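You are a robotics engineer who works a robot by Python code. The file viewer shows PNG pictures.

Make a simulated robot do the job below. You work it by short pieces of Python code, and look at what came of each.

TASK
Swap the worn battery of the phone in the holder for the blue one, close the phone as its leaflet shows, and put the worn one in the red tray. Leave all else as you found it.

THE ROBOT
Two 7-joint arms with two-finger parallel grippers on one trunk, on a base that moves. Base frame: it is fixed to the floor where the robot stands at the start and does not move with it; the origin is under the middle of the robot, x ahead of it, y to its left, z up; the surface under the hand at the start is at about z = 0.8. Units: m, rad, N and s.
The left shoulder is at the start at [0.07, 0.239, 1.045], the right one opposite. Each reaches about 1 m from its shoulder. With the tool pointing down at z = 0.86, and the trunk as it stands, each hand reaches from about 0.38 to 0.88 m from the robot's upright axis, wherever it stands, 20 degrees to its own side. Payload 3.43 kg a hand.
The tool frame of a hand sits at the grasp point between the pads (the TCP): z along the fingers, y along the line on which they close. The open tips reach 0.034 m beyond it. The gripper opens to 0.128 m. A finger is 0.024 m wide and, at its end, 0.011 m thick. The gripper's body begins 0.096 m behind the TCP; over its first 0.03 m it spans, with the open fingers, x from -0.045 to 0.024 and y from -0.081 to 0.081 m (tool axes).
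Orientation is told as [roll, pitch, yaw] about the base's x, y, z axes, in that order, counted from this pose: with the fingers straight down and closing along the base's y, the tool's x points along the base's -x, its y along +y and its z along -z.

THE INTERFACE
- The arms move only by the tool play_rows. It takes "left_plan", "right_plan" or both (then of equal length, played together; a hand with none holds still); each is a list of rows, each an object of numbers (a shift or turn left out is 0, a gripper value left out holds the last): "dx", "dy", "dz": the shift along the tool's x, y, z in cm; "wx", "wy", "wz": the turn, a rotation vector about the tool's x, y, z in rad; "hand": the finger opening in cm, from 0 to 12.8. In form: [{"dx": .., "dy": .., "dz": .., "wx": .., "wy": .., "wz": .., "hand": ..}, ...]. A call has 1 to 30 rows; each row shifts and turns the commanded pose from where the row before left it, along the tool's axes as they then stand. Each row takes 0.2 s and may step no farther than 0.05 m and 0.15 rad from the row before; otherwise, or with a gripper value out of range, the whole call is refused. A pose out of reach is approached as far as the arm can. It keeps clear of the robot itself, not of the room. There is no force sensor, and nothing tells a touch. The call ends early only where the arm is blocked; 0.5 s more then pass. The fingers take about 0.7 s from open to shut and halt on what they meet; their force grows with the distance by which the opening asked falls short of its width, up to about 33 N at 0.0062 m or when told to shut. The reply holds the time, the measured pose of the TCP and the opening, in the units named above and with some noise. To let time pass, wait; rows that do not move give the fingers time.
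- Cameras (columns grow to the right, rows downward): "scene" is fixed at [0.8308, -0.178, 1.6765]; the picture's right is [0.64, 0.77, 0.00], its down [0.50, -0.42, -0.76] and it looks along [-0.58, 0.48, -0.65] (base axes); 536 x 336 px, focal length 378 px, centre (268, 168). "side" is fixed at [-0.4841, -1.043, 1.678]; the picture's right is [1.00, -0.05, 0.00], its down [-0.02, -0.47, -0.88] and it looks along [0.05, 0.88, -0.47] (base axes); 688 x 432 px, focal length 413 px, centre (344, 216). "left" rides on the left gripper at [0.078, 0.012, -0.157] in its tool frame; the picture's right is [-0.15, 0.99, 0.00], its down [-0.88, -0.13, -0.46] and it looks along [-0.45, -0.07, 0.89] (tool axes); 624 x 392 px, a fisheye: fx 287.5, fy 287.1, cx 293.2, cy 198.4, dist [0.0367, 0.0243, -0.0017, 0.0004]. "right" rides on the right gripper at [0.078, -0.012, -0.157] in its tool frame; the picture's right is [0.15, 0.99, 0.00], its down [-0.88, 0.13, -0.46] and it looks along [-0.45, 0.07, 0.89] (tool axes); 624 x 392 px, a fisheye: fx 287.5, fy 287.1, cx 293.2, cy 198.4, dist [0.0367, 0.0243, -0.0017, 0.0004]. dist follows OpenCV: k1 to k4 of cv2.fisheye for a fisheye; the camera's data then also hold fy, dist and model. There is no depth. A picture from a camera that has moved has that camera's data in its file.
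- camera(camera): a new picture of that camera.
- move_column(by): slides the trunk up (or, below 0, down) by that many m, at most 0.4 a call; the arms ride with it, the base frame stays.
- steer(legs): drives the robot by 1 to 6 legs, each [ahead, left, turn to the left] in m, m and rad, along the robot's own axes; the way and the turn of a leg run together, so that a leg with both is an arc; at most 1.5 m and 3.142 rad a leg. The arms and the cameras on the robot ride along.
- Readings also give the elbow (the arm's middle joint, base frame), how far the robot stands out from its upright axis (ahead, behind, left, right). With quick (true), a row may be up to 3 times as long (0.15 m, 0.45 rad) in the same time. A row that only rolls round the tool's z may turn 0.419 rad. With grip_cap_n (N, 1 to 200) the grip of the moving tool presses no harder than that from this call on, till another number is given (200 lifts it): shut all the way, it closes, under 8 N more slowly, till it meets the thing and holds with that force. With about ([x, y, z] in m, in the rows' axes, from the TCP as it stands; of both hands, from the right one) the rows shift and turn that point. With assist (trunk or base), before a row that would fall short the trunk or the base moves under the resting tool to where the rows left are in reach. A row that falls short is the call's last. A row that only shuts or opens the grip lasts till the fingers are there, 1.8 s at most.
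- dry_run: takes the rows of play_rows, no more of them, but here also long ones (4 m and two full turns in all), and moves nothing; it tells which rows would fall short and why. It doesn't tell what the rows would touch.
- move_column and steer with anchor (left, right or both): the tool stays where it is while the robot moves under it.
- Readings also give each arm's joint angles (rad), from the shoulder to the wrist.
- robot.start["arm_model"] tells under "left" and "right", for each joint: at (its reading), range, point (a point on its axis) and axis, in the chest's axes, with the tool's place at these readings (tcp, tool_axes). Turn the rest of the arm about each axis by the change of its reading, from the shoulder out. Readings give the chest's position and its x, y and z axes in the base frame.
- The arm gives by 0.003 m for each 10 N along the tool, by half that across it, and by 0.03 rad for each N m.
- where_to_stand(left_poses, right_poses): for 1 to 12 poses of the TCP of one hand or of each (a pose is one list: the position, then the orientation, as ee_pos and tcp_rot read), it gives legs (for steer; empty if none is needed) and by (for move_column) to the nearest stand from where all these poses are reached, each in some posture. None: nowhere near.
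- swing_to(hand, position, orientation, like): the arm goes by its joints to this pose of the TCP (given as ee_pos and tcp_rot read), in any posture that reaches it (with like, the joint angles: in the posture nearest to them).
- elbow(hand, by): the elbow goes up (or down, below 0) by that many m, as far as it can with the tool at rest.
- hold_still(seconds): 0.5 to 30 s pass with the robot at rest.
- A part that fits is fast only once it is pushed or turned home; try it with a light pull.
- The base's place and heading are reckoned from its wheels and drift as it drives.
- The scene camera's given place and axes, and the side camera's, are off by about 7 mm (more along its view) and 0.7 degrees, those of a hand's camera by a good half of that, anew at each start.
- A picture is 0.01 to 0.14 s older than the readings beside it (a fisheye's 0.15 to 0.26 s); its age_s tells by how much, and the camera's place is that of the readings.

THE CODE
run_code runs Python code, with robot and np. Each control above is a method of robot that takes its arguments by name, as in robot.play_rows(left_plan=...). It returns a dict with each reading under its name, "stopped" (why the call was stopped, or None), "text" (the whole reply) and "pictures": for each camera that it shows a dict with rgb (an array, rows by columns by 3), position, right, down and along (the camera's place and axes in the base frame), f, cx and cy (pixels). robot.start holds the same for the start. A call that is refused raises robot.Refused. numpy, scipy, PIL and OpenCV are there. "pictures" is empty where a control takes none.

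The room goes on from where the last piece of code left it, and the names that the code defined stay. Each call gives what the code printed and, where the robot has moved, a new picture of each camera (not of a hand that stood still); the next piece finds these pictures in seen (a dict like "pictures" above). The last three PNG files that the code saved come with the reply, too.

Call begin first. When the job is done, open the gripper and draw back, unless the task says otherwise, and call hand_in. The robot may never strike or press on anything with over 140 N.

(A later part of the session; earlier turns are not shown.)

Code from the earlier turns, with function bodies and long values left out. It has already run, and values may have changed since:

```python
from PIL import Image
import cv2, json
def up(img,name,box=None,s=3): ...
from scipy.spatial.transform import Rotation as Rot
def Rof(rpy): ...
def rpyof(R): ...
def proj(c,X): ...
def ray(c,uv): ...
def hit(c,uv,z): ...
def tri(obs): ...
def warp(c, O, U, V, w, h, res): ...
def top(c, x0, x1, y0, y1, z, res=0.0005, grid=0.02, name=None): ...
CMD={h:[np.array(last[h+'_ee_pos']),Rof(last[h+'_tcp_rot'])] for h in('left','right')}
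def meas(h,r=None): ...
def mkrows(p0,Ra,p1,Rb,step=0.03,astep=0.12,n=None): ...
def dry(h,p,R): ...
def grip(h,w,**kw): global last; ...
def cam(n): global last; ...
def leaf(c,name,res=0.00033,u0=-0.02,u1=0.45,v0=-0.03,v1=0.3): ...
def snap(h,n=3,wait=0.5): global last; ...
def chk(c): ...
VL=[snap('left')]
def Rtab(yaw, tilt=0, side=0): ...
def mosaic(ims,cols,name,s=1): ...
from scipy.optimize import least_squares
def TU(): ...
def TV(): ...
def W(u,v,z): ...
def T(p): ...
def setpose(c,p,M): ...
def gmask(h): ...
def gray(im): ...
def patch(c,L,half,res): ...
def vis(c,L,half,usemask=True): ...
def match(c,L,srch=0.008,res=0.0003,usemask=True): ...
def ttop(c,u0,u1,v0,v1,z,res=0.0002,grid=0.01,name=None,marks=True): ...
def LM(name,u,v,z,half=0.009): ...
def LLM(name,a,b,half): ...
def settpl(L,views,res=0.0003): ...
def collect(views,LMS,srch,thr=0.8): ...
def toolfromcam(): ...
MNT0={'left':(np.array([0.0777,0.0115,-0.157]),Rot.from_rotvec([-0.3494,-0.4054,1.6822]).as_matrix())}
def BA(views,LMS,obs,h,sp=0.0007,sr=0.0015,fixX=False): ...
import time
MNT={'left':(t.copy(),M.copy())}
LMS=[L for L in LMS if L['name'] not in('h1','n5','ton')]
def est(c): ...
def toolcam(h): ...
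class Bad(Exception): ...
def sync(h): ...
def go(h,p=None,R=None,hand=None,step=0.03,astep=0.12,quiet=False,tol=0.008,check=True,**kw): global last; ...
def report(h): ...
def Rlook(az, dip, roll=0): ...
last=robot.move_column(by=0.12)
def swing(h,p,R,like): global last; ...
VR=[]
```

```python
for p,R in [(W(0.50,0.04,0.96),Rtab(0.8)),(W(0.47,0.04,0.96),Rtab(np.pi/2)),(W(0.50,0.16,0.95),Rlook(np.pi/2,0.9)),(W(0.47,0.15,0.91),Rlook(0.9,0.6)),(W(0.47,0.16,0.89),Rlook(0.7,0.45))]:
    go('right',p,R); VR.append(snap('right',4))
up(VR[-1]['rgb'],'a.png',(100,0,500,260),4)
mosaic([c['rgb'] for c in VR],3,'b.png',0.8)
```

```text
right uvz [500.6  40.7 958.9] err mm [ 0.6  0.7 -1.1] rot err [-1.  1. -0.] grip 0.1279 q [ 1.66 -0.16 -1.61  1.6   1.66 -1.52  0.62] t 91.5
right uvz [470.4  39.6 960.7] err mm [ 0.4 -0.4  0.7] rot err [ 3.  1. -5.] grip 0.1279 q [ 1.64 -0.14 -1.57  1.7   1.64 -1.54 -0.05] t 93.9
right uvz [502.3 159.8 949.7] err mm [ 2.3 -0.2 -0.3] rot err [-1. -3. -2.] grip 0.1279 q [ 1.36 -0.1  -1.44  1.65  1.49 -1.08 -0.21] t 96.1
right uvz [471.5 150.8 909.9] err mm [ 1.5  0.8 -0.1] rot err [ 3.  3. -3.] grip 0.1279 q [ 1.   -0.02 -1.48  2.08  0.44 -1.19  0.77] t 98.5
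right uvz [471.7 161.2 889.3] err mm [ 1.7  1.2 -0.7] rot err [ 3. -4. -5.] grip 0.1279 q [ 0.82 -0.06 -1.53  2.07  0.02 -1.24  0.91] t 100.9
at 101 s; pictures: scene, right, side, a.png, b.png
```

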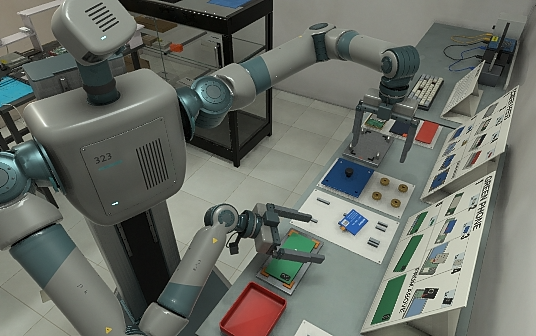

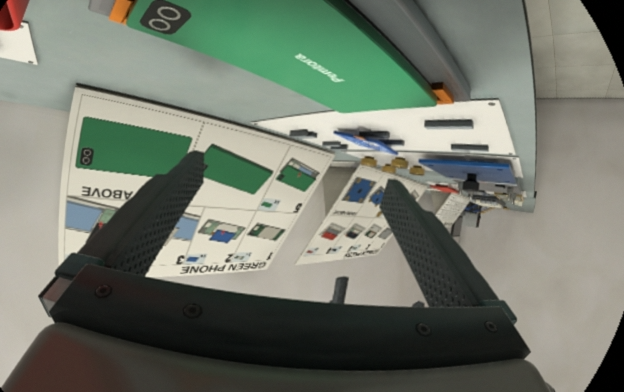

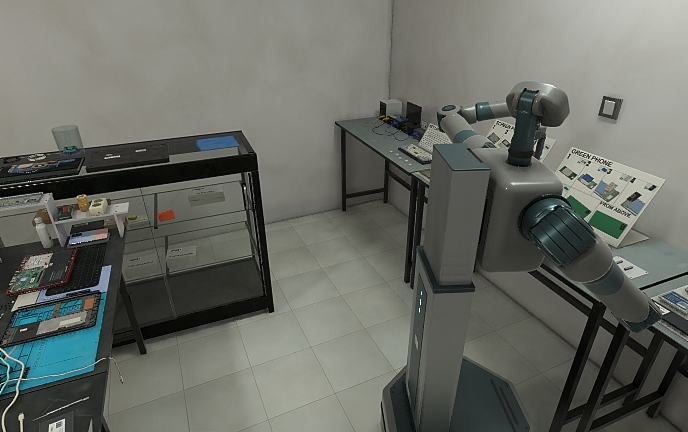

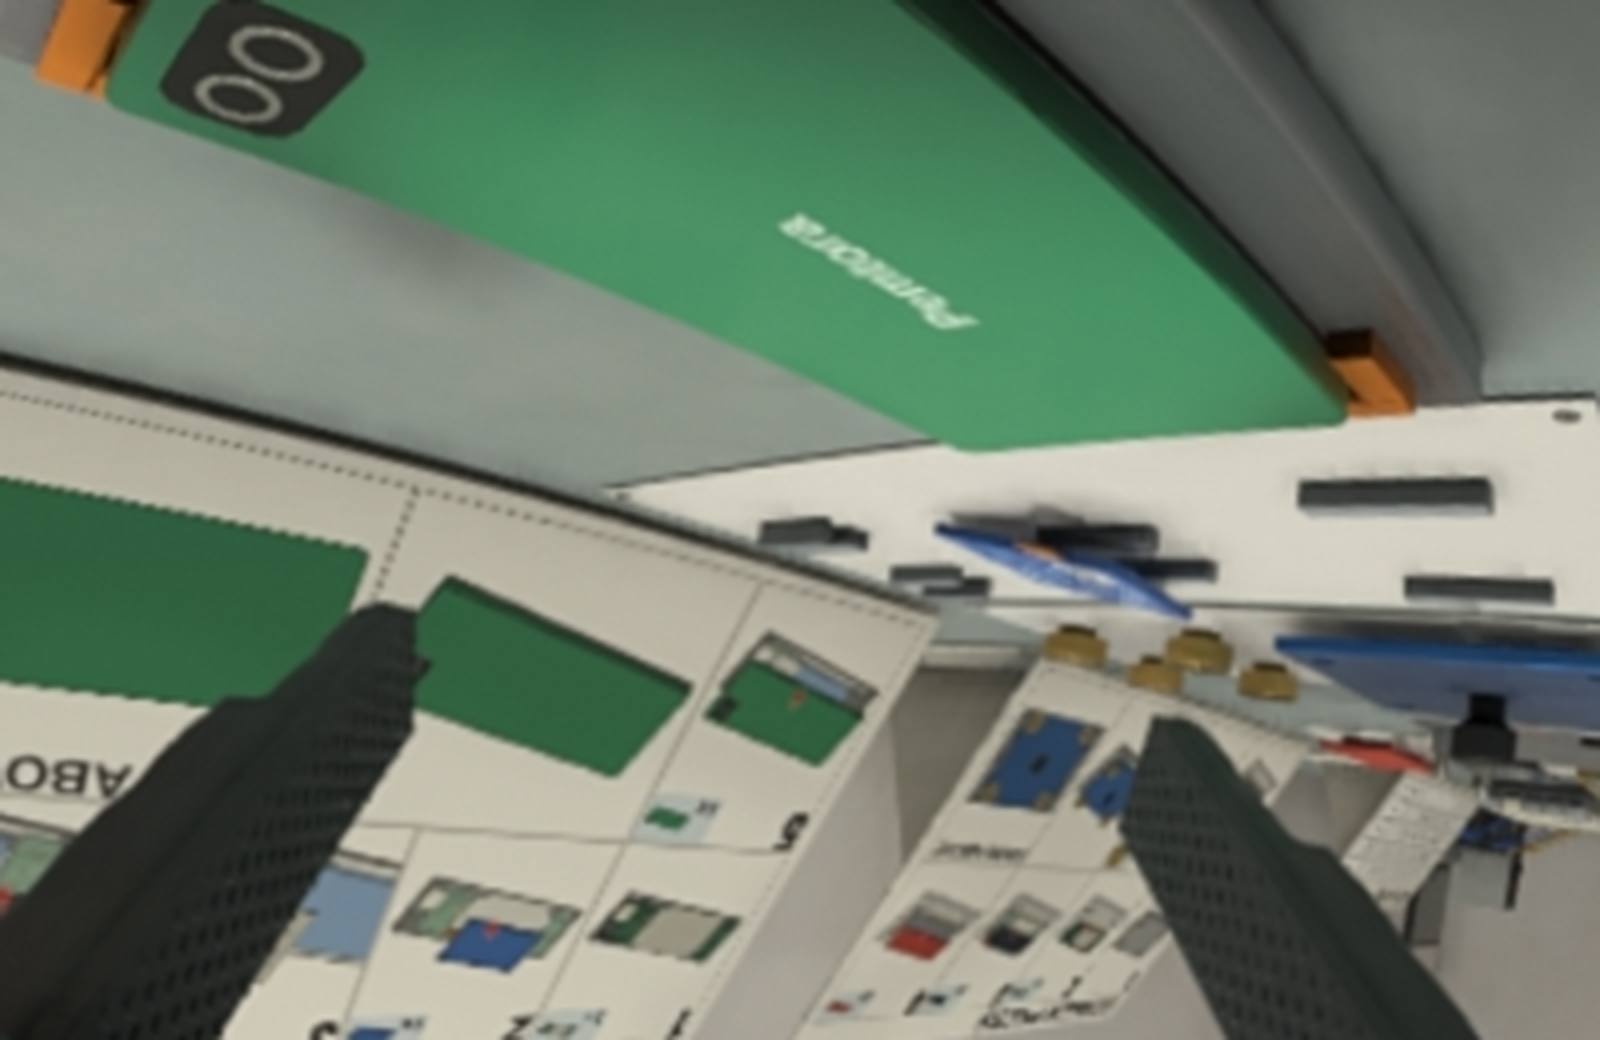

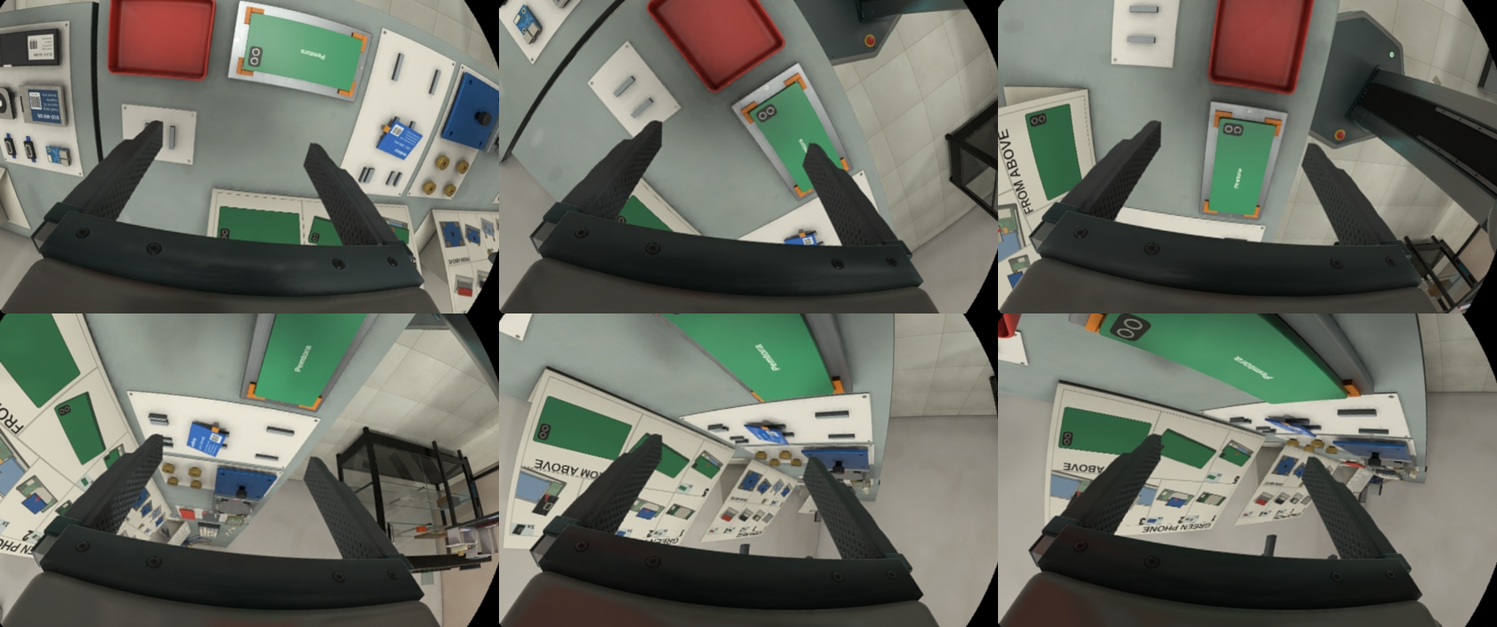

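```python
print('elbow',np.round(T(np.array(last['right_elbow'])),3))
last=robot.elbow(hand='right',by=0.1); print('elbow',np.round(T(np.array(last['right_elbow'])),3)); report('right')
go('right',W(0.44,0.125,0.895),Rlook(0.7,0.5)); print('elbow',np.round(T(np.array(last['right_elbow'])),3))
VR.append(snap('right',6))
up(np.rot90(VR[-1]['rgb'],2),'a.png',(100,170,524,392),3.7)
MNT0['right']=(np.mean([c['tR'].T@(c['nom'][0]-c['tp']) for c in VR],0),Rot.from_matrix([c['tR'].T@c['nom'][1] for c in VR]).mean().as_matrix())
print(MNT0['right'])
for L in LMS: settpl(L,VL[:15])
def collect2(views,LMS,srch,thr=0.8):
    obs=[]
    for k,L in enumerate(LMS):
        for i,c in enumerate(views):
            d=L['X']-c['position'];n=np.cross(L['U'],L['V'])
            if abs(d@n)/np.linalg.norm(d)<0.3: continue
            m=match(c,L,srch)
            if m and m[1]>thr: obs.append((i,k,m[0]))
    return obs
for srch in(0.009,0.004):
    obs=collect2(VR,LMS,srch); t,M,r=BA(VR,LMS,obs,'right',fixX=True)
MNT['right']=(t,M); print([sum(o[0]==i for o in obs) for i in range(len(VR))])
```

```text
elbow [ 0.303 -0.296  0.881]
elbow [ 0.368 -0.309  0.978]
right uvz [471.9 161.3 889.3] err mm [ 1.9  1.3 -0.7] rot err [ 6. -6. -5.] grip 0.1279 q [ 1.12 -0.08 -1.77  2.07  0.03 -1.23  1.3 ] t 102.7
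right uvz [441.  125.  895.4] err mm [1.  0.  0.4] rot err [ 0. -1. -6.] grip 0.1279 q [ 1.13 -0.02 -1.77  2.21  0.08 -1.33  1.29] t 103.8
elbow [ 0.368 -0.336  0.986]
(array([ 0.07808379, -0.01198193, -0.15646267]), array([[ 1.47365359e-01, -8.80568812e-01, -4.50424264e-01],
       [ 9.89082125e-01,  1.31189570e-01,  6.71255982e-02],
       [-1.77425888e-05, -4.55398576e-01,  8.90287671e-01]]))
n 39 rms 0.2967710684377151 med 0.1337733610773384 mount [ 0.99 -1.37  7.7 ] [-0.0034  0.0027 -0.0034] sd [0.42 0.41 0.35 1.08 1.   0.82]
n 42 rms 0.29087339155421993 med 0.10490723068122776 mount [ 0.92 -1.35  7.65] [-0.0031  0.0028 -0.0035] sd [0.4  0.4  0.34 1.03 0.98 0.8 ]
[11, 4, 6, 5, 5, 5, 6]
at 104 s; pictures: scene, right, side, a.png
```

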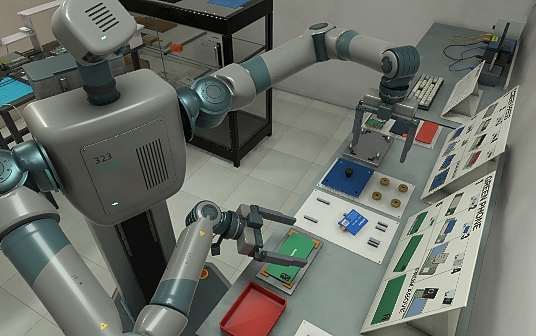

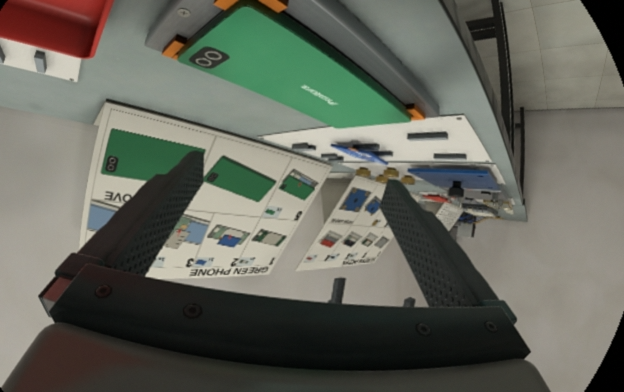

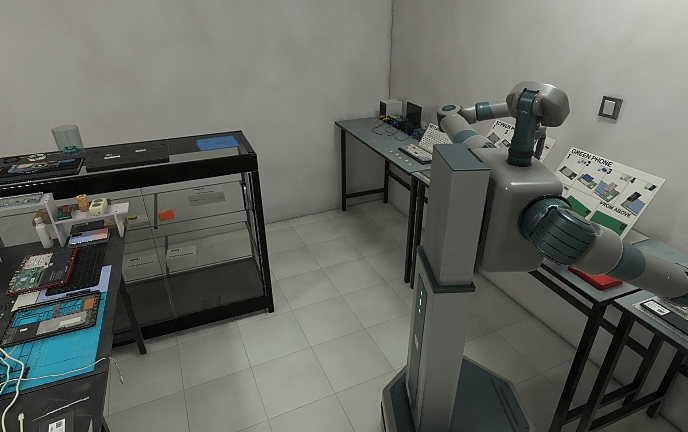

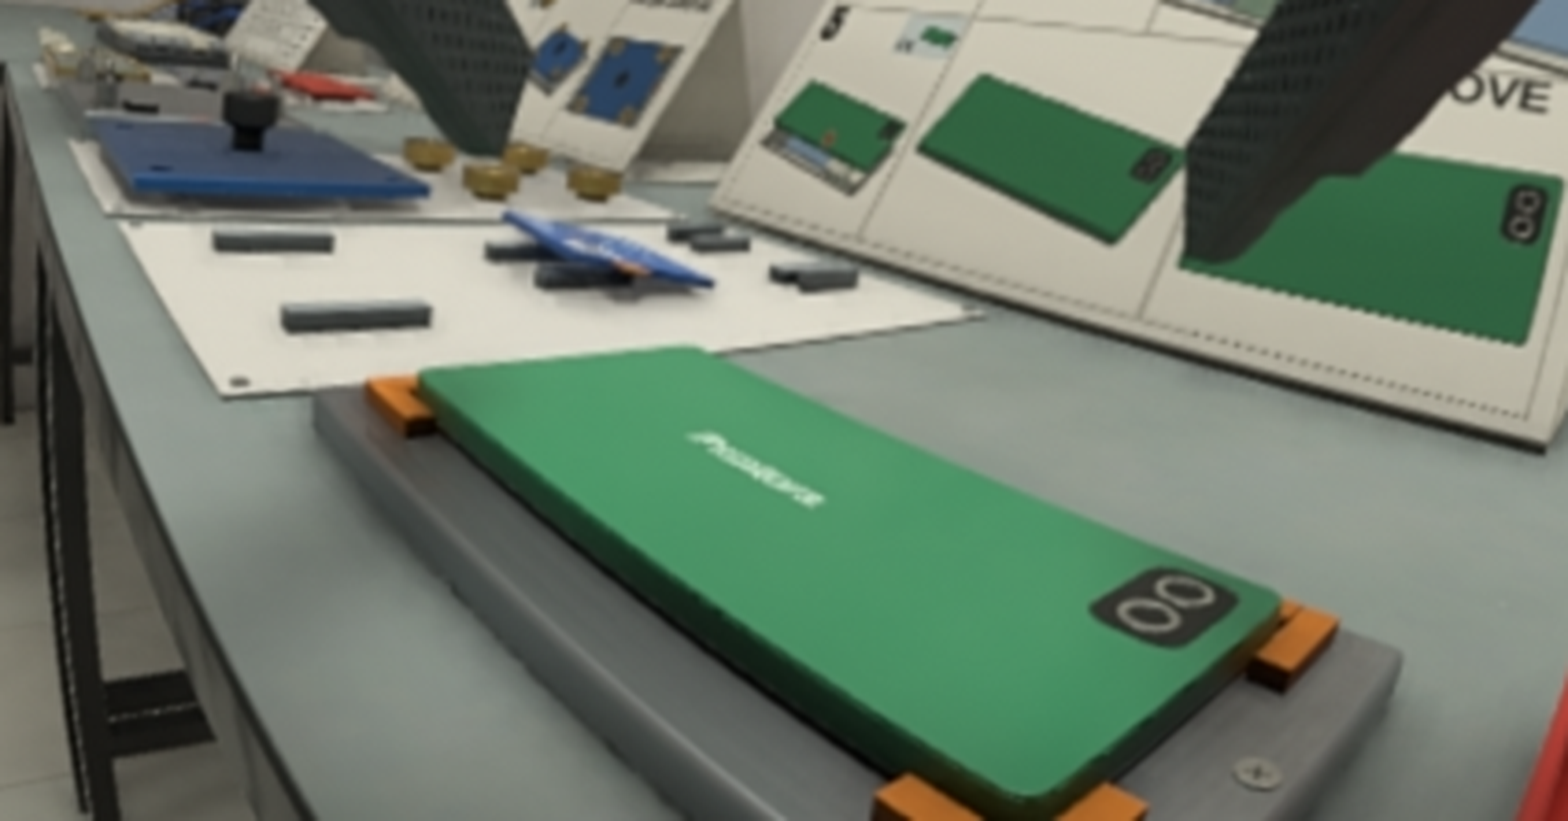

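```python
def tside(c,u,v0,v1,z0,z1,res=0.0001,grid=0.005,gain=1.0,axis='u'):
    w=int((v1-v0)/res);h=int((z1-z0)/res)
    if axis=='u': im=warp(c,W(u,v1,z1),-TV(),[0,0,-1],w,h,res)
    else: im=warp(c,W(v1,u,z1),-TU(),[0,0,-1],w,h,res)
    im=(255*(im/255.)**(1/gain)).astype(np.uint8).copy()
    for z in np.arange(np.ceil(z0/grid)*grid,z1,grid):
        j=int(round((z1-z)/res)); cv2.putText(im,'%d'%round(z*1000),(2,j+4),0,0.4,(255,255,0),1)
        for y in np.arange(np.ceil(v0/0.01)*0.01,v1,0.01):
            cv2.drawMarker(im,(int(round((v1-y)/res)),j),(255,0,255),0,5,1)
    for y in np.arange(np.ceil(v0/0.01)*0.01,v1,0.01): cv2.putText(im,'%d'%round(y*1000),(int(round((v1-y)/res))-10,12),0,0.4,(255,255,0),1)
    return im
mosaic([ttop(c,0.39,0.505,0.03,0.235,0.819,0.00015,0.01) for c in (VL[2],VL[7])],1,'a.png')
mosaic([tside(c,0.4095,0.05,0.2,0.798,0.828,gain=1.8) for c in VR[-3:]],1,'b.png')
```

```text
at 104 s; pictures: a.png, b.png
```

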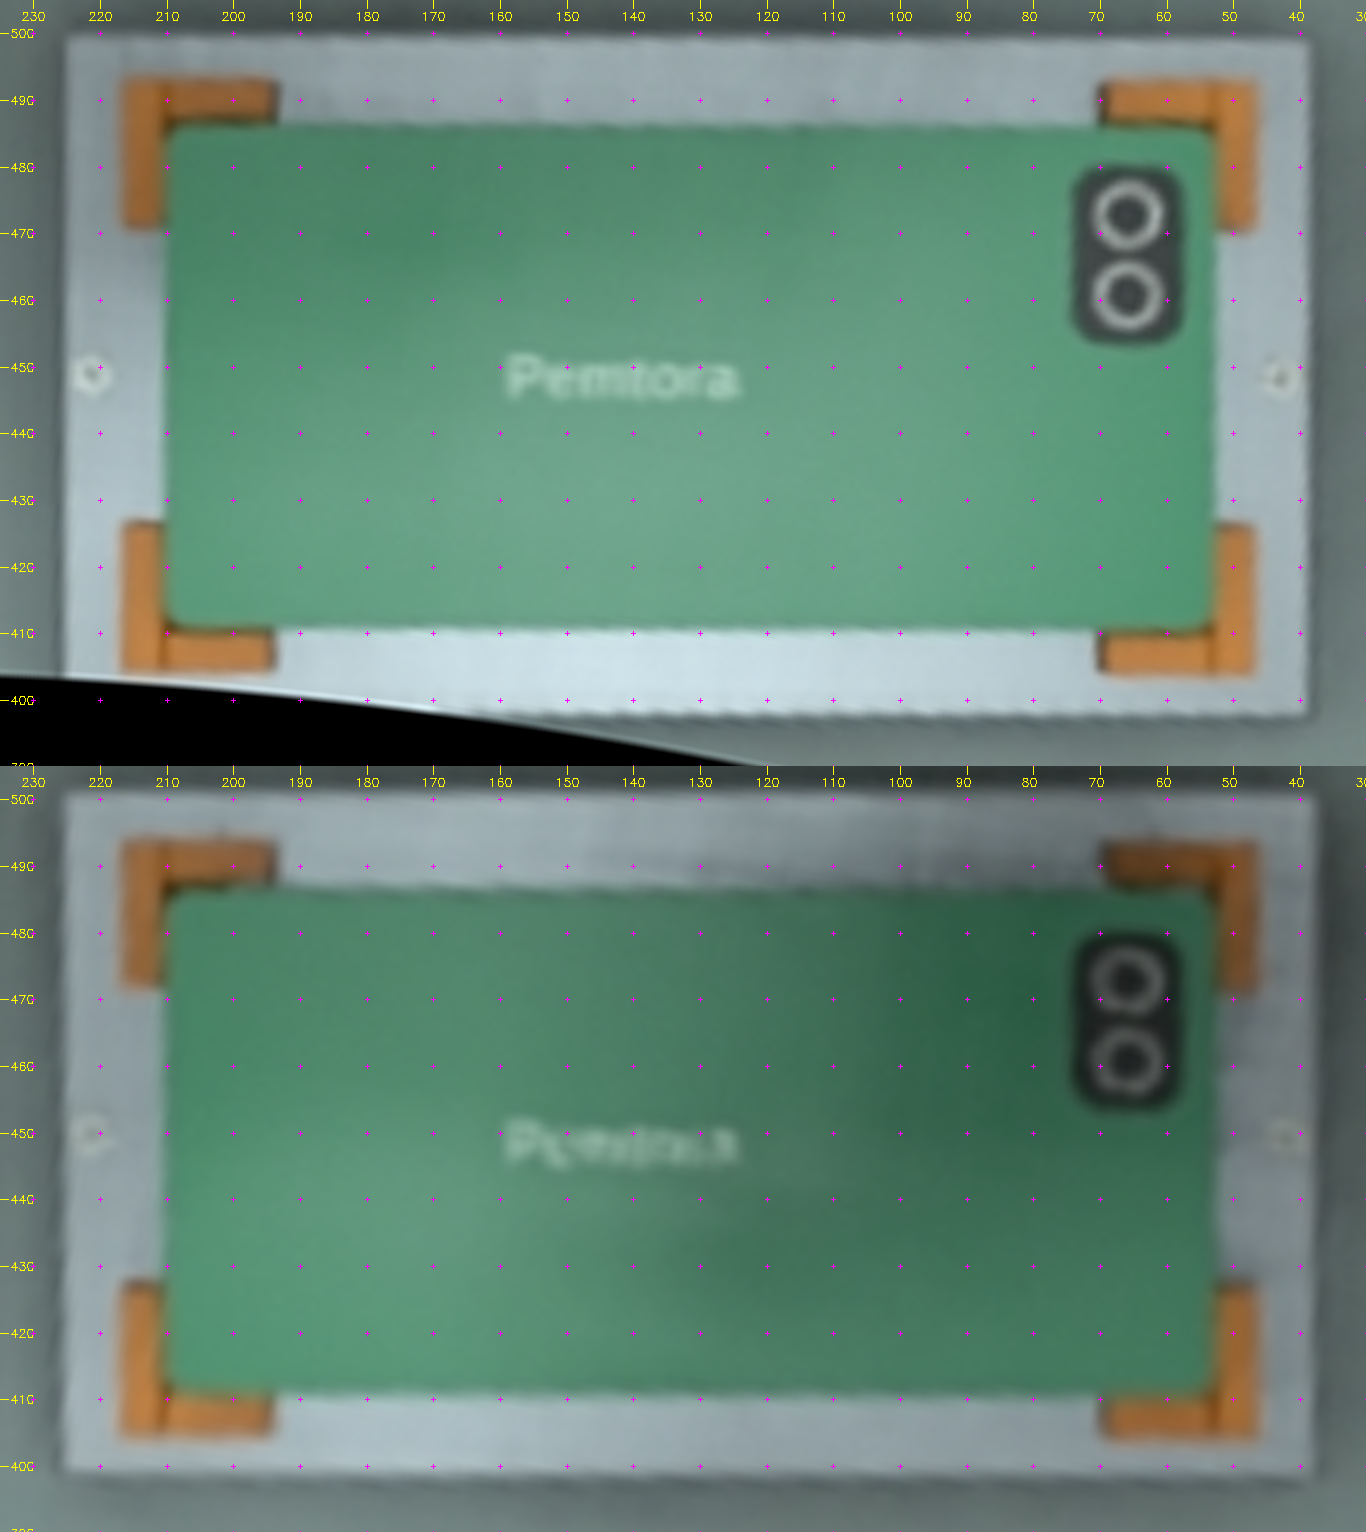

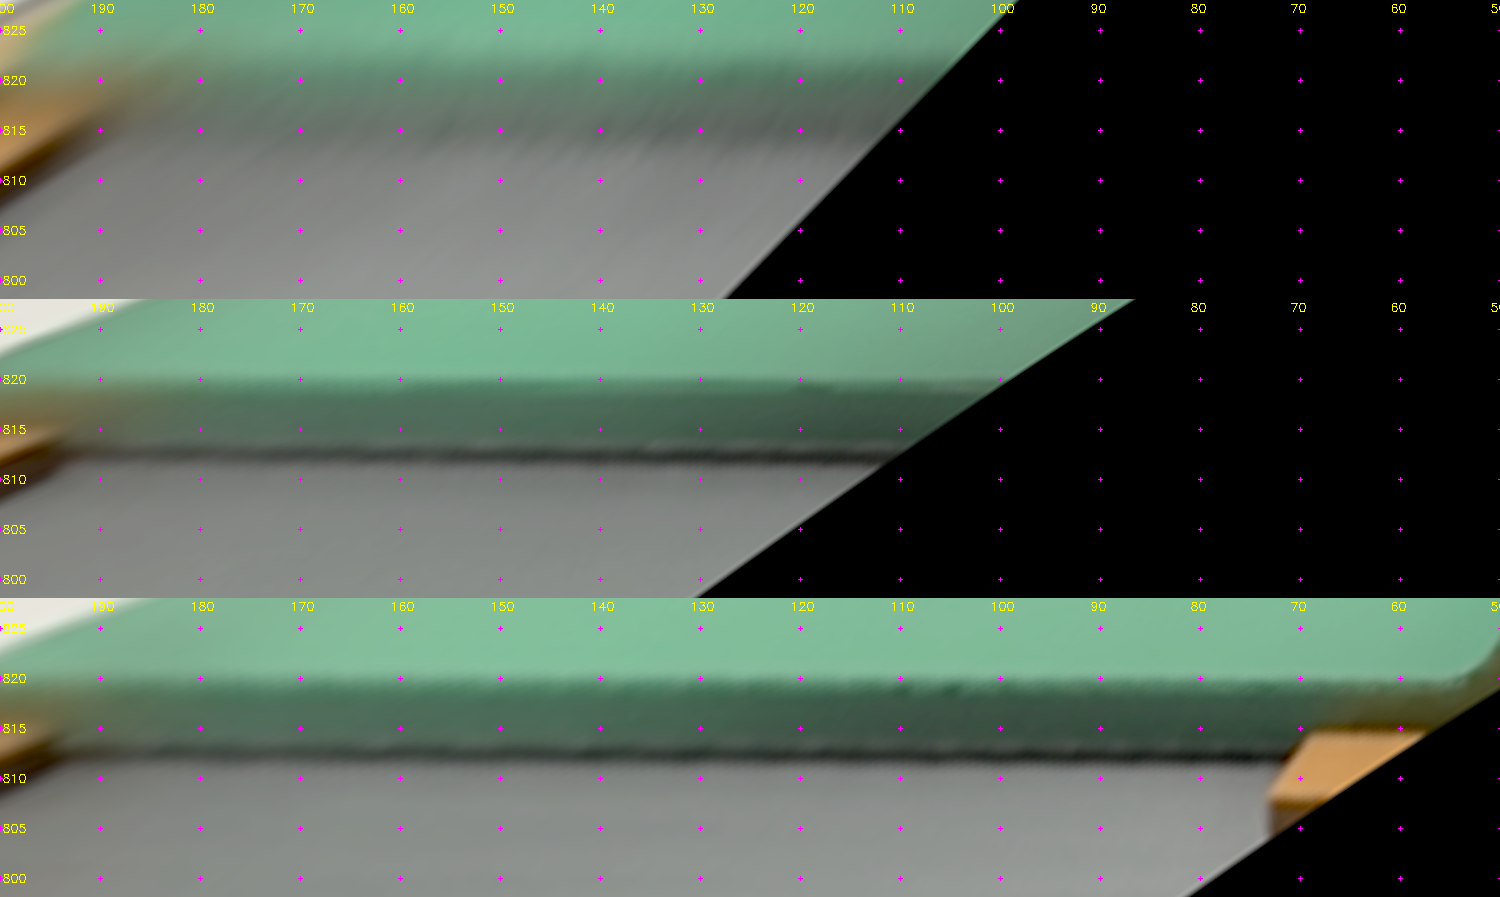

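```python
def loc(c,LMS_=None,srch=0.004,verbose=True,skip=(),thr=0.8,sp=0.0006,sr=0.001):
    est(c); t,M=MNT[c['h']]; Ls=[L for L in (LMS_ or LMS) if L['name'] not in skip]
    x=np.zeros(6)
    for it,s in enumerate((srch,0.002)):
        ob=[]
        for L in Ls:
            d=L['X']-c['position'];n=np.cross(L['U'],L['V'])
            if abs(d@n)/np.linalg.norm(d)<L.get('minc',0.3): continue
            m=match(c,L,s)
            if m and m[1]>thr: ob.append((L,m[0]))
        if not ob: print('no landmarks'); return c
        X=np.array([o[0]['X'] for o in ob]);UV=np.array([o[1] for o in ob]); sg=np.array([o[0].get('sg',0.2) for o in ob])[:,None]
        def f(x):
            R=Rot.from_rotvec(x[3:]).as_matrix()@c['bR'];p=c['bp']+x[:3];cc=dict(c);setpose(cc,p+R@t,R@M)
            return np.concatenate([((proj(cc,X)-UV)/sg).ravel(),x[:3]/sp,x[3:]/sr])
        so=least_squares(f,x,loss='soft_l1',x_scale=0.001);x=so.x
        R=Rot.from_rotvec(x[3:]).as_matrix()@c['bR'];p=c['bp']+x[:3];setpose(c,p+R@t,R@M);c['fp'],c['fR']=p,R
    r=so.fun[:-6].reshape(-1,2)*sg; cov=np.linalg.inv(so.jac.T@so.jac); c['ob']=[(o[0]['name'],np.round(a,2)) for o,a in zip(ob,r)]
    if verbose:
        print('loc n',len(ob),'med px %.2f max %.2f'%(np.median(np.abs(r)),np.abs(r).max()),'tcp',np.round(T(p)*1000,2),'sd',np.round(np.sqrt(np.diag(cov))[:3]*1000,2),'-cmd',np.round(T(p-c['cmd'][0])*1000,2),'rot-cmd',np.round(T(Rot.from_matrix(R@c['cmd'][1].T).as_rotvec())*1000,1),'w',c['w'])
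    return c
for c in VL[15:]: loc(c)
def addlm(L,views,srch=0.004,iters=3,minn=3,fixz=False,thr=0.85):
    for it in range(iters):
        if not settpl(L,views): return None
        ob=[]
        for c in views:
            d=L['X']-c['position'];n=np.cross(L['U'],L['V'])
            if abs(d@n)/np.linalg.norm(d)<L.get('minc',0.3): continue
            m=match(c,L,srch if it==0 else 0.002)
            if m and m[1]>thr: ob.append((c,m[0]))
        if len(ob)<minn: return None
        so=least_squares(lambda X:np.concatenate([(proj(c,X)-uv)/0.2 for c,uv in ob]+[(X-L['X'])/0.005]),L['X'],loss='soft_l1',x_scale=0.001)
        L['X']=so.x
    settpl(L,views); L['n']=len(ob);L['err']=np.sqrt((so.fun[:-3]**2).mean())*0.2
    return L
new=[LM('k1',0.4895,0.2135,0.8145,0.008),LM('k2',0.4075,0.2135,0.8145,0.008),LM('k3',0.4895,0.0495,0.8145,0.008),LM('k4',0.4075,0.0495,0.8145,0.008),
     LM('r1',0.428,0.294,0.809,0.026),LM('r2',0.428,0.384,0.809,0.026),LM('r3',0.626,0.308,0.808,0.02),LM('r4',0.626,0.378,0.808,0.02),LM('r5',0.604,-0.06,0.808,0.027)]
for L in new: L['minc']=0.6;L['sg']=0.35
for nm,i,j,hf in [('g1',895,830,0.01),('g2',1320,832,0.01),('g3',897,635,0.01),('g4',798,820,0.01),('g5',418,750,0.01),('g6',460,610,0.01),('g7',230,770,0.012),('g8',1357,918,0.008),('g9',875,500,0.009),('g10',385,500,0.009),('g11',970,340,0.014),('g12',850,385,0.012),('g13',1150,430,0.014),('g14',650,390,0.014),('g15',275,575,0.012),('g16',110,790,0.012),('g17',1080,530,0.014),('g18',300,385,0.014),('g19',735,105,0.014),('g20',1075,105,0.014)]:
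    new.append(LLM(nm,-0.02+i*0.00033,-0.03+j*0.00033,hf))
# refit the leaflet plane to known points
PL=np.array([L['X'] for L in LMS if L['name'] in('lc1','lc2','from','above','lc3')]);cen=PL.mean(0);nn=np.linalg.svd(PL-cen)[2][2]
for L in new:
    if L['name'][0]=='g': L['X']=L['X']-nn*((L['X']-cen)@nn)
t0=time.time()
for L in new:
    o=addlm(L,VL+VR[:5])
    print(L['name'],None if o is None else (np.round(T(L['X'])*1000,1),L['n'],round(L['err'],2)))
    if o is not None and L['err']<0.45: LMS.append(L)
print(time.time()-t0)
```

```text
loc n 6 med px 0.04 max 0.17 tcp [492.74 185.78 939.25] sd [0.19 0.25 0.27] -cmd [32.74 45.78 54.25] rot-cmd [ 217.6  498.2 -522. ] w 0.1279
loc n 8 med px 0.13 max 0.31 tcp [659.2  331.34 923.05] sd [0.16 0.17 0.24] -cmd [129.2  -18.66  33.05] rot-cmd [ 219.8  497.8 -523.8] w 0.1279
k1 (array([490.2, 213.5, 813.5]), 12, np.float64(0.3))
k2 (array([406.5, 212.4, 813.1]), 10, np.float64(0.23))
k3 (array([489.9,  49.2, 814. ]), 5, np.float64(0.11))
k4 (array([408.1,  49.4, 814.2]), 5, np.float64(0.14))
r1 (array([424.5, 296.1, 803.8]), 10, np.float64(0.4))
r2 (array([425. , 385.2, 804. ]), 3, np.float64(0.36))
r3 None
r4 None
r5 (array([607.6, -64.2, 802.9]), 4, np.float64(0.3))
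g1 (array([700.9, 183. , 831.7]), 11, np.float64(0.12))
g2 (array([701.8,  42.4, 831.7]), 9, np.float64(0.12))
g3 (array([733.6, 182.5, 887.3]), 7, np.float64(0.07))
g4 (array([702.6, 215. , 835.2]), 11, np.float64(0.11))
g5 (array([713.7, 340.4, 855.3]), 7, np.float64(0.13))
g6 (array([737.3, 326.1, 894.9]), 7, np.float64(0.15))
g7 (array([710.2, 402.7, 849.4]), 6, np.float64(0.26))
g8 (array([688.2,  29.9, 807.1]), 6, np.float64(0.19))
g9 (array([756. , 189.5, 925.6]), 6, np.float64(0.07))
g10 None
g11 None
g12 None
g13 (array([767.7,  99.5, 945.3]), 5, np.float64(0.18))
g14 (array([773.2, 265. , 957.2]), 4, np.float64(0.19))
g15 (array([742.2, 387.5, 905.1]), 3, np.float64(0.15))
g16 (array([706.3, 441.9, 844. ]), 5, np.float64(0.18))
g17 (array([751.3, 122.1, 917.1]), 7, np.float64(0.07))
g18 None
g19 None
g20 None
3.563027858734131
at 104 s; pictures: none, as the robot has not moved
```

```python
LMS=[L for L in LMS if L['name'] not in('r1','r2','r5')]
def virt(c,X,span,n=900,aspect=0.5,gain=1.3):
    # upright virtual pinhole view centred on X
    d=X-c['position'];dist=np.linalg.norm(d);d=d/dist
    r=np.cross(d,[0,0,1.]);r/=np.linalg.norm(r);dn=np.cross(d,r);res=span/n;h=int(n*aspect)
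    im=warp(c,X-r*span/2-dn*h*res/2,r,dn,n,h,res)
    return (255*(im/255.)**(1/gain)).astype(np.uint8)
def save(im,name): Image.fromarray(im).save(name)
go('right',W(0.40,0.10,0.93),Rlook(1.0,0.5))
OBS=(W(0.325,0.15,0.885),Rlook(1.35,0.45))
go('right',*OBS,hand=0); print('elbow',np.round(T(np.array(last['right_elbow'])),3))
c=loc(snap('right',4)); save(virt(c,W(0.448,0.131,0.815),0.2,1400),'a.png'); print(T(c['position']))
```

```text
right uvz [402.6  99.7 930.1] err mm [ 2.6 -0.3  0.1] rot err [-2. -2. -3.] grip 0.1279 q [ 1.28  0.13 -1.77  2.34  0.26 -1.03  1.18] t 105.4
right uvz [326.5 150.8 885.1] err mm [1.5 0.8 0.1] rot err [ 3. -2. -6.] grip 0.0002 q [ 1.23  0.08 -1.91  2.27  0.18 -0.69  1.05] t 106.8
elbow [ 0.368 -0.384  1.016]
loc n 10 med px 0.12 max 0.46 tcp [324.99 149.98 884.65] sd [0.46 0.62 0.38] -cmd [-0.01 -0.02 -0.35] rot-cmd [ 2.6 -1.7 -4.2] w 0.0002
[ 0.30044023 -0.01709426  0.87777193]
at 107 s; pictures: scene, right, side, a.png
```

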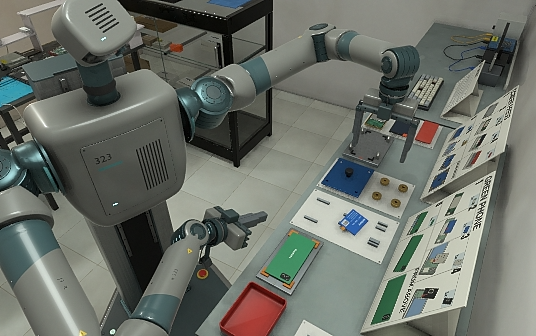

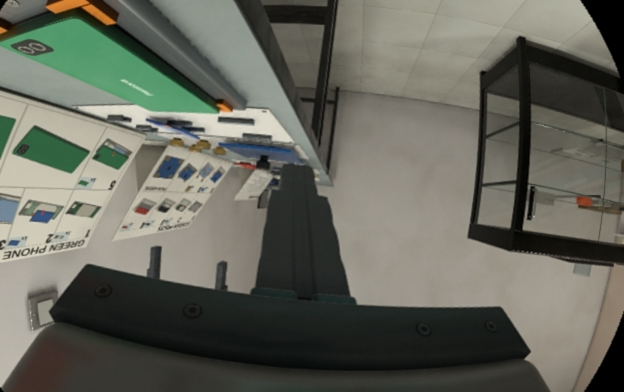

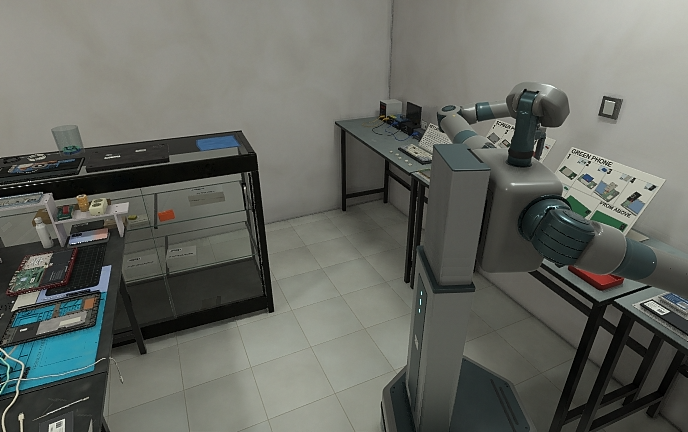

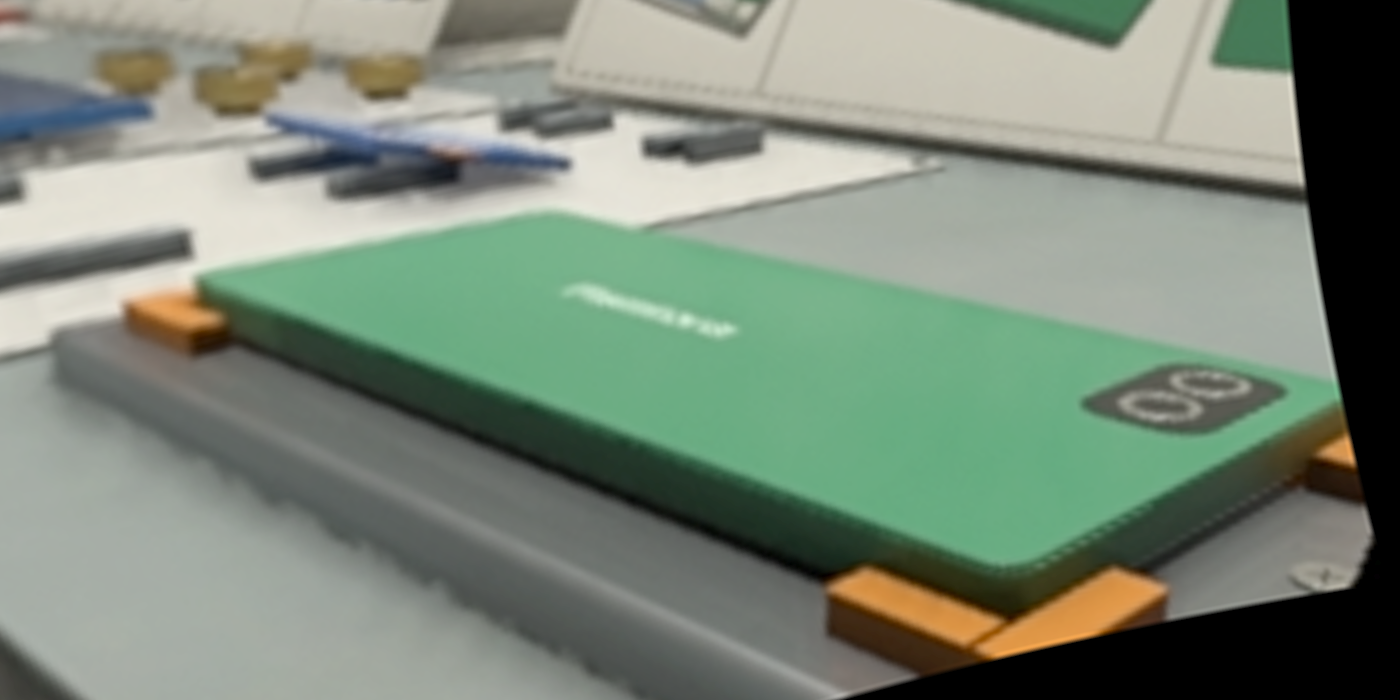

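```python
OBS=(W(0.325,0.135,0.878),Rlook(1.15,0.55))
go('right',*OBS)
RW=Rtab(-np.pi/2)
go('left',W(0.47,0.25,0.95),RW)
go('left',W(0.4486,0.1315,0.90),RW,hand=5)
go('left',W(0.4486,0.1315,0.858),RW,step=0.015)
def gmask2(h,w):
    # mask of fingers from geometry
    m=np.ones((392,624),np.uint8); tc=dict(VL[0]); setpose(tc,*MNT[h])
    for s in(1,-1):
        for z0,z1,th in((-0.02,0.037,0.014),(-0.10,-0.0,0.024)):
            pts=np.array([[x,s*(w/2+y),z] for x in(-0.014,0.014) for y in(-0.002,th) for z in np.linspace(z0,z1,6)])
            cv2.fillConvexPoly(m,cv2.convexHull(proj(tc,pts).round().astype(np.int32)),0)
    if h=='left': cv2.fillPoly(m,[np.array([[0,392],[0,330],[65,310],[90,285],[300,272],[500,243],[535,245],[560,300],[624,300],[624,392]])],0)
    else: cv2.fillPoly(m,[np.array([[0,392],[0,290],[85,260],[250,285],[500,302],[545,350],[624,360],[624,392]])],0)
    yy,xx=np.mgrid[:392,:624]; m[np.hypot(xx-293,yy-198)>325]=0
    return m
def vis(c,L,half,usemask=True):
    pts=np.array([L['X']+L['U']*a*half+L['V']*b*half for a in(-1,0,1) for b in(-1,0,1)])
    uv=proj(c,pts).round().astype(int)
    if (uv[:,0]<1).any() or (uv[:,0]>622).any() or (uv[:,1]<1).any() or (uv[:,1]>390).any(): return False
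    if 'mask' not in c: c['mask']=gmask2(c['h'],c['w'])
    return (not usemask) or c['mask'][uv[:,1],uv[:,0]].all()
c=loc(snap('left')); print(c['ob'])
cr=loc(snap('right')); save(virt(cr,W(0.448,0.131,0.82),0.16,1200),'a.png')
```

```text
right uvz [326.1 134.8 876.8] err mm [ 1.1 -0.2 -1.2] rot err [5. 1. 1.] grip 0.0002 q [ 1.18  0.04 -1.89  2.35  0.19 -1.03  1.12] t 108.4
left uvz [469.8 250.8 949. ] err mm [-0.2  0.8 -1. ] rot err [ 2. -0. -3.] grip 0.1279 q [ 0.87  1.38 -0.73  2.47  1.61 -1.76 -0.2 ] t 110.6
left uvz [447.8 130.4 900.7] err mm [-0.8 -1.1  0.7] rot err [ 1.  2. -0.] grip 0.05 q [ 1.07  1.01 -1.09  2.51  1.46 -1.81  0.18] t 112.2
left uvz [446.9 130.6 859.4] err mm [-1.7 -0.9  1.4] rot err [ 0.  2. -0.] grip 0.05 q [ 0.98  1.02 -1.14  2.49  1.32 -1.75  0.14] t 113.4
loc n 6 med px 0.11 max 0.90 tcp [447.52 130.75 858.33] sd [0.15 0.12 0.23] -cmd [-1.08 -0.75  0.33] rot-cmd [-1.6  3.  -0.4] w 0.05
[('A3', array([-0.01, -0.  ])), ('txt', array([0.09, 0.31])), ('k1', array([-0.89, -0.38])), ('k2', array([ 0.9 , -0.46])), ('g2', array([-0.09,  0.08])), ('g8', array([ 0.  , -0.13]))]
loc n 9 med px 0.09 max 0.34 tcp [326.39 135.21 877.24] sd [0.46 0.46 0.35] -cmd [ 1.39  0.21 -0.76] rot-cmd [ 5.3  1.6 -0.5] w 0.0002
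at 114 s; pictures: scene, right, left, side, a.png
```

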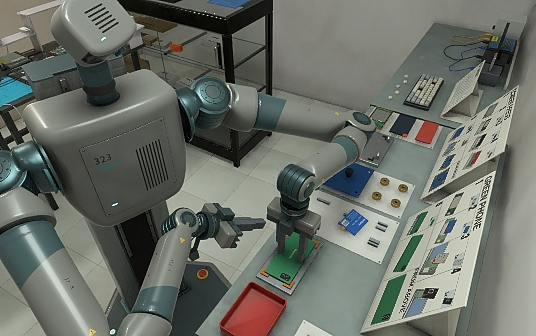

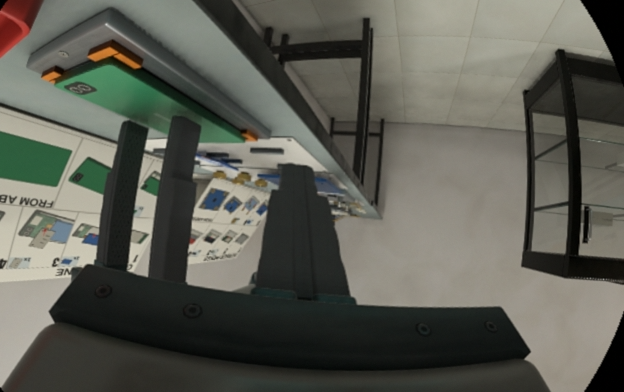

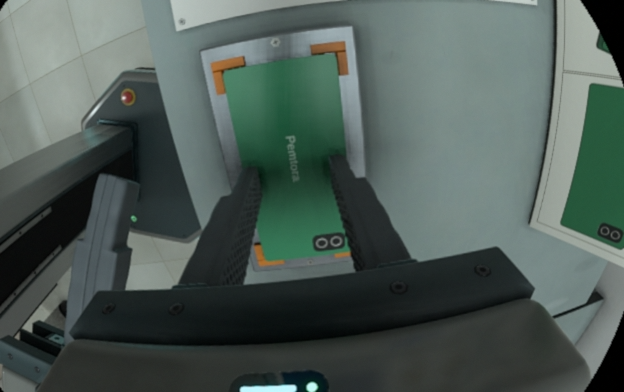

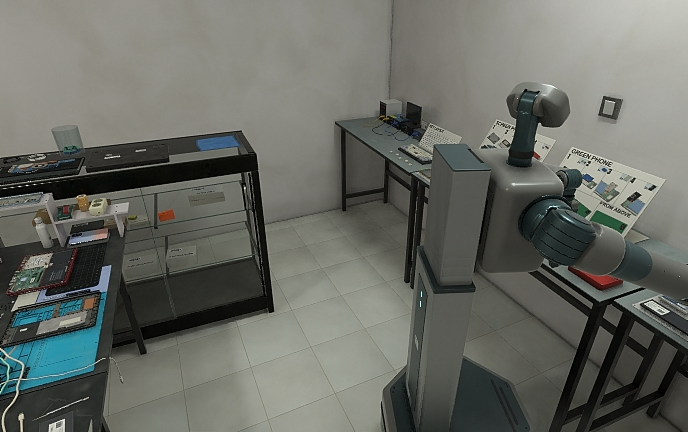

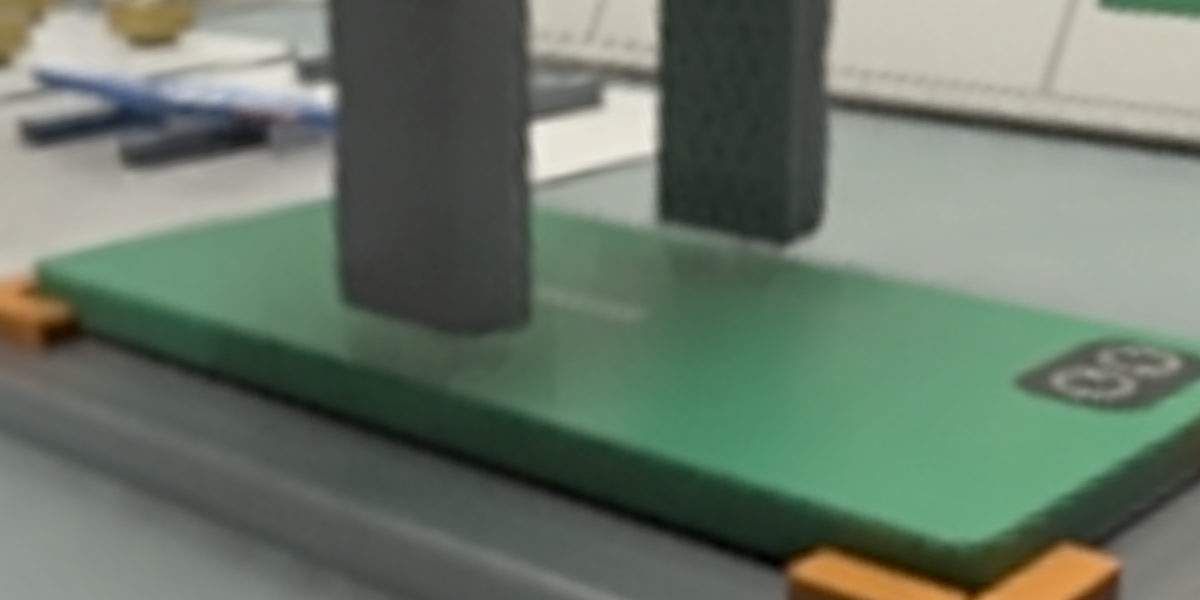

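```python
go('left',W(0.47,0.1315,0.90),RW,quiet=True)
go('left',W(0.56,0.20,0.96),RW,hand=12.8)
go('right',W(0.325,0.135,0.92),OBS[1],quiet=True)
last=robot.steer(legs=[[-0.09,0,0]]); print(last['text'])
sync('left');sync('right')
```

```text
left uvz [560.6 199.1 959.2] err mm [ 0.6 -0.9 -0.8] rot err [ 0.  1. -1.] grip 0.128 q [ 1.17  1.16 -0.98  2.2   1.56 -1.83 -0.25] t 116.9
t: 119.6
left_ee_pos: [0.3777, 0.3705, 0.9592]
left_tcp_rot: [-0.001, 0.002, -1.242]
left_grip_width: 0.128
left_joint angles: [1.168, 1.162, -0.986, 2.201, 1.562, -1.834, -0.251]
left_elbow: [0.1679, 0.6225, 1.1108]
right_ee_pos: [0.1741, 0.2344, 0.9186]
right_tcp_rot: [0.007, -1.026, 1.474]
right_grip_width: 0.0002
right_joint angles: [1.258, 0.012, -1.815, 2.409, 0.283, -1.087, 1.145]
right_elbow: [0.3855, -0.2167, 1.0315]
trunk travel left (down, up): [-0.651, 0.289]
robot x, y, heading: [-0.0876, 0.0035, -0.001]
stands out: [0.564, 0.299, 0.706, 0.303]
chest position: [-0.0839, 0.0036, 1.1711]
chest axes: [[1.0, -0.0005, -0.0038], [0.0005, 1.0, -0.0019], [0.0038, 0.0019, 1.0]]
at 121 s; pictures: scene, right, left, side
```

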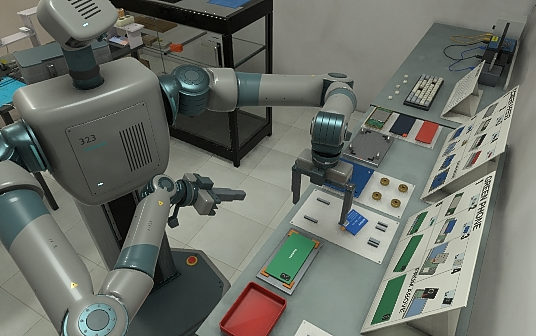

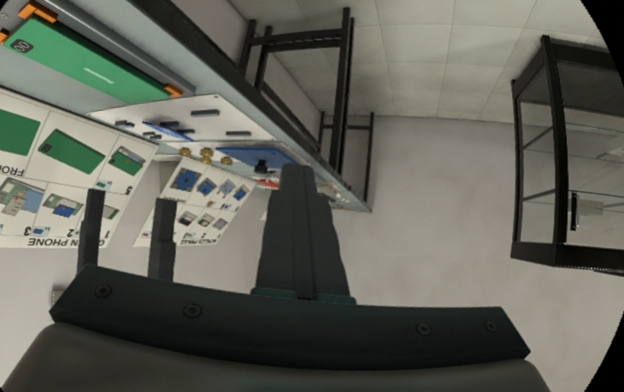

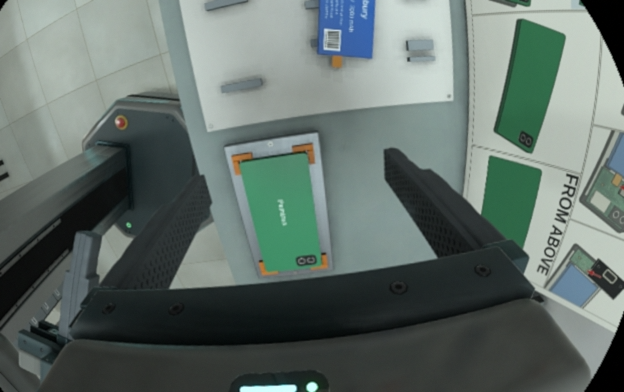

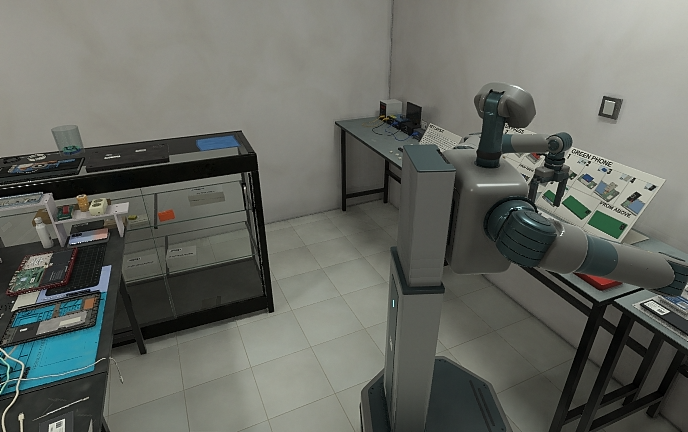

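```python
NV=[]
for p,R in [(None,None),(W(0.45,0.30,0.90),RW),(W(0.58,0.30,0.90),RW),(W(0.60,0.37,0.89),Rtab(0,-0.35)),(W(0.50,0.33,0.89),Rtab(0,-0.5)),(W(0.50,0.14,0.92),RW)]:
    if p is not None: go('left',p,R,quiet=True)
    c=loc(snap('left'),srch=0.008,sp=0.01,sr=0.02); NV.append(c)
    print('   d',np.round(T(c['fp']-c['bp'])*1000,2),np.round(T(Rot.from_matrix(c['fR']@c['bR'].T).as_rotvec())*1000,1),c['q'])
mosaic([c['rgb'] for c in NV[1:5]],2,'a.png',1.25)
```

```text
loc n 16 med px 0.06 max 0.51 tcp [475.38 228.14 959.34] sd [0.23 0.27 0.27] -cmd [-0.82 -0.39  1.17] rot-cmd [-2.  -1.3 -1.3] w 0.128
   d [-0.74 -0.3   0.16] [-2.  -1.4 -1.2] [1.168, 1.164, -0.986, 2.203, 1.562, -1.834, -0.251]
loc n 8 med px 0.06 max 0.22 tcp [449.71 299.48 900.82] sd [0.19 0.23 0.26] -cmd [-0.29 -0.52  0.82] rot-cmd [ 2.8 -2.3 -2. ] w 0.128
   d [-1.34 -1.28 -0.05] [ 0.8 -1.7 -0.4] [0.984, 1.391, -1.018, 2.264, 1.473, -1.616, -0.401]
loc n 6 med px 0.08 max 0.34 tcp [579.6  300.84 900.1 ] sd [0.28 0.24 0.29] -cmd [-0.4   0.84  0.1 ] rot-cmd [-0.7  1.2 -2.5] w 0.128
   d [-1.01 -0.05  0.06] [-2.1  2.5 -0.3] [1.063, 1.192, -0.997, 1.84, 1.414, -1.71, -0.66]
loc n 7 med px 0.05 max 0.18 tcp [599.99 369.5  891.6 ] sd [0.21 0.18 0.36] -cmd [-0.01 -0.5   1.6 ] rot-cmd [ 2.6  6.7 -0.5] w 0.128
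   d [-0.7  -0.8   0.35] [2.  3.1 0.6] [0.899, 1.424, -0.965, 1.986, 1.189, -1.326, 0.899]
loc n 10 med px 0.09 max 0.39 tcp [497.85 329.96 892.39] sd [0.22 0.37 0.27] -cmd [-2.15 -0.04  2.39] rot-cmd [0.8 4.  3.1] w 0.128
   d [-1.57 -0.65  0.52] [ 1.1 -0.3  0.9] [0.785, 1.56, -1.014, 2.416, 0.908, -1.269, 1.309]
loc n 13 med px 0.05 max 0.62 tcp [499.08 139.67 921.93] sd [0.22 0.2  0.2 ] -cmd [-0.92 -0.33  1.93] rot-cmd [ 1.6  4.9 -0.7] w 0.128
   d [-0.68 -0.5   0.04] [ 0.  -0.2 -0.7] [1.197, 0.939, -1.107, 2.093, 1.457, -1.815, -0.15]
at 135 s; pictures: scene, left, side, a.png
```

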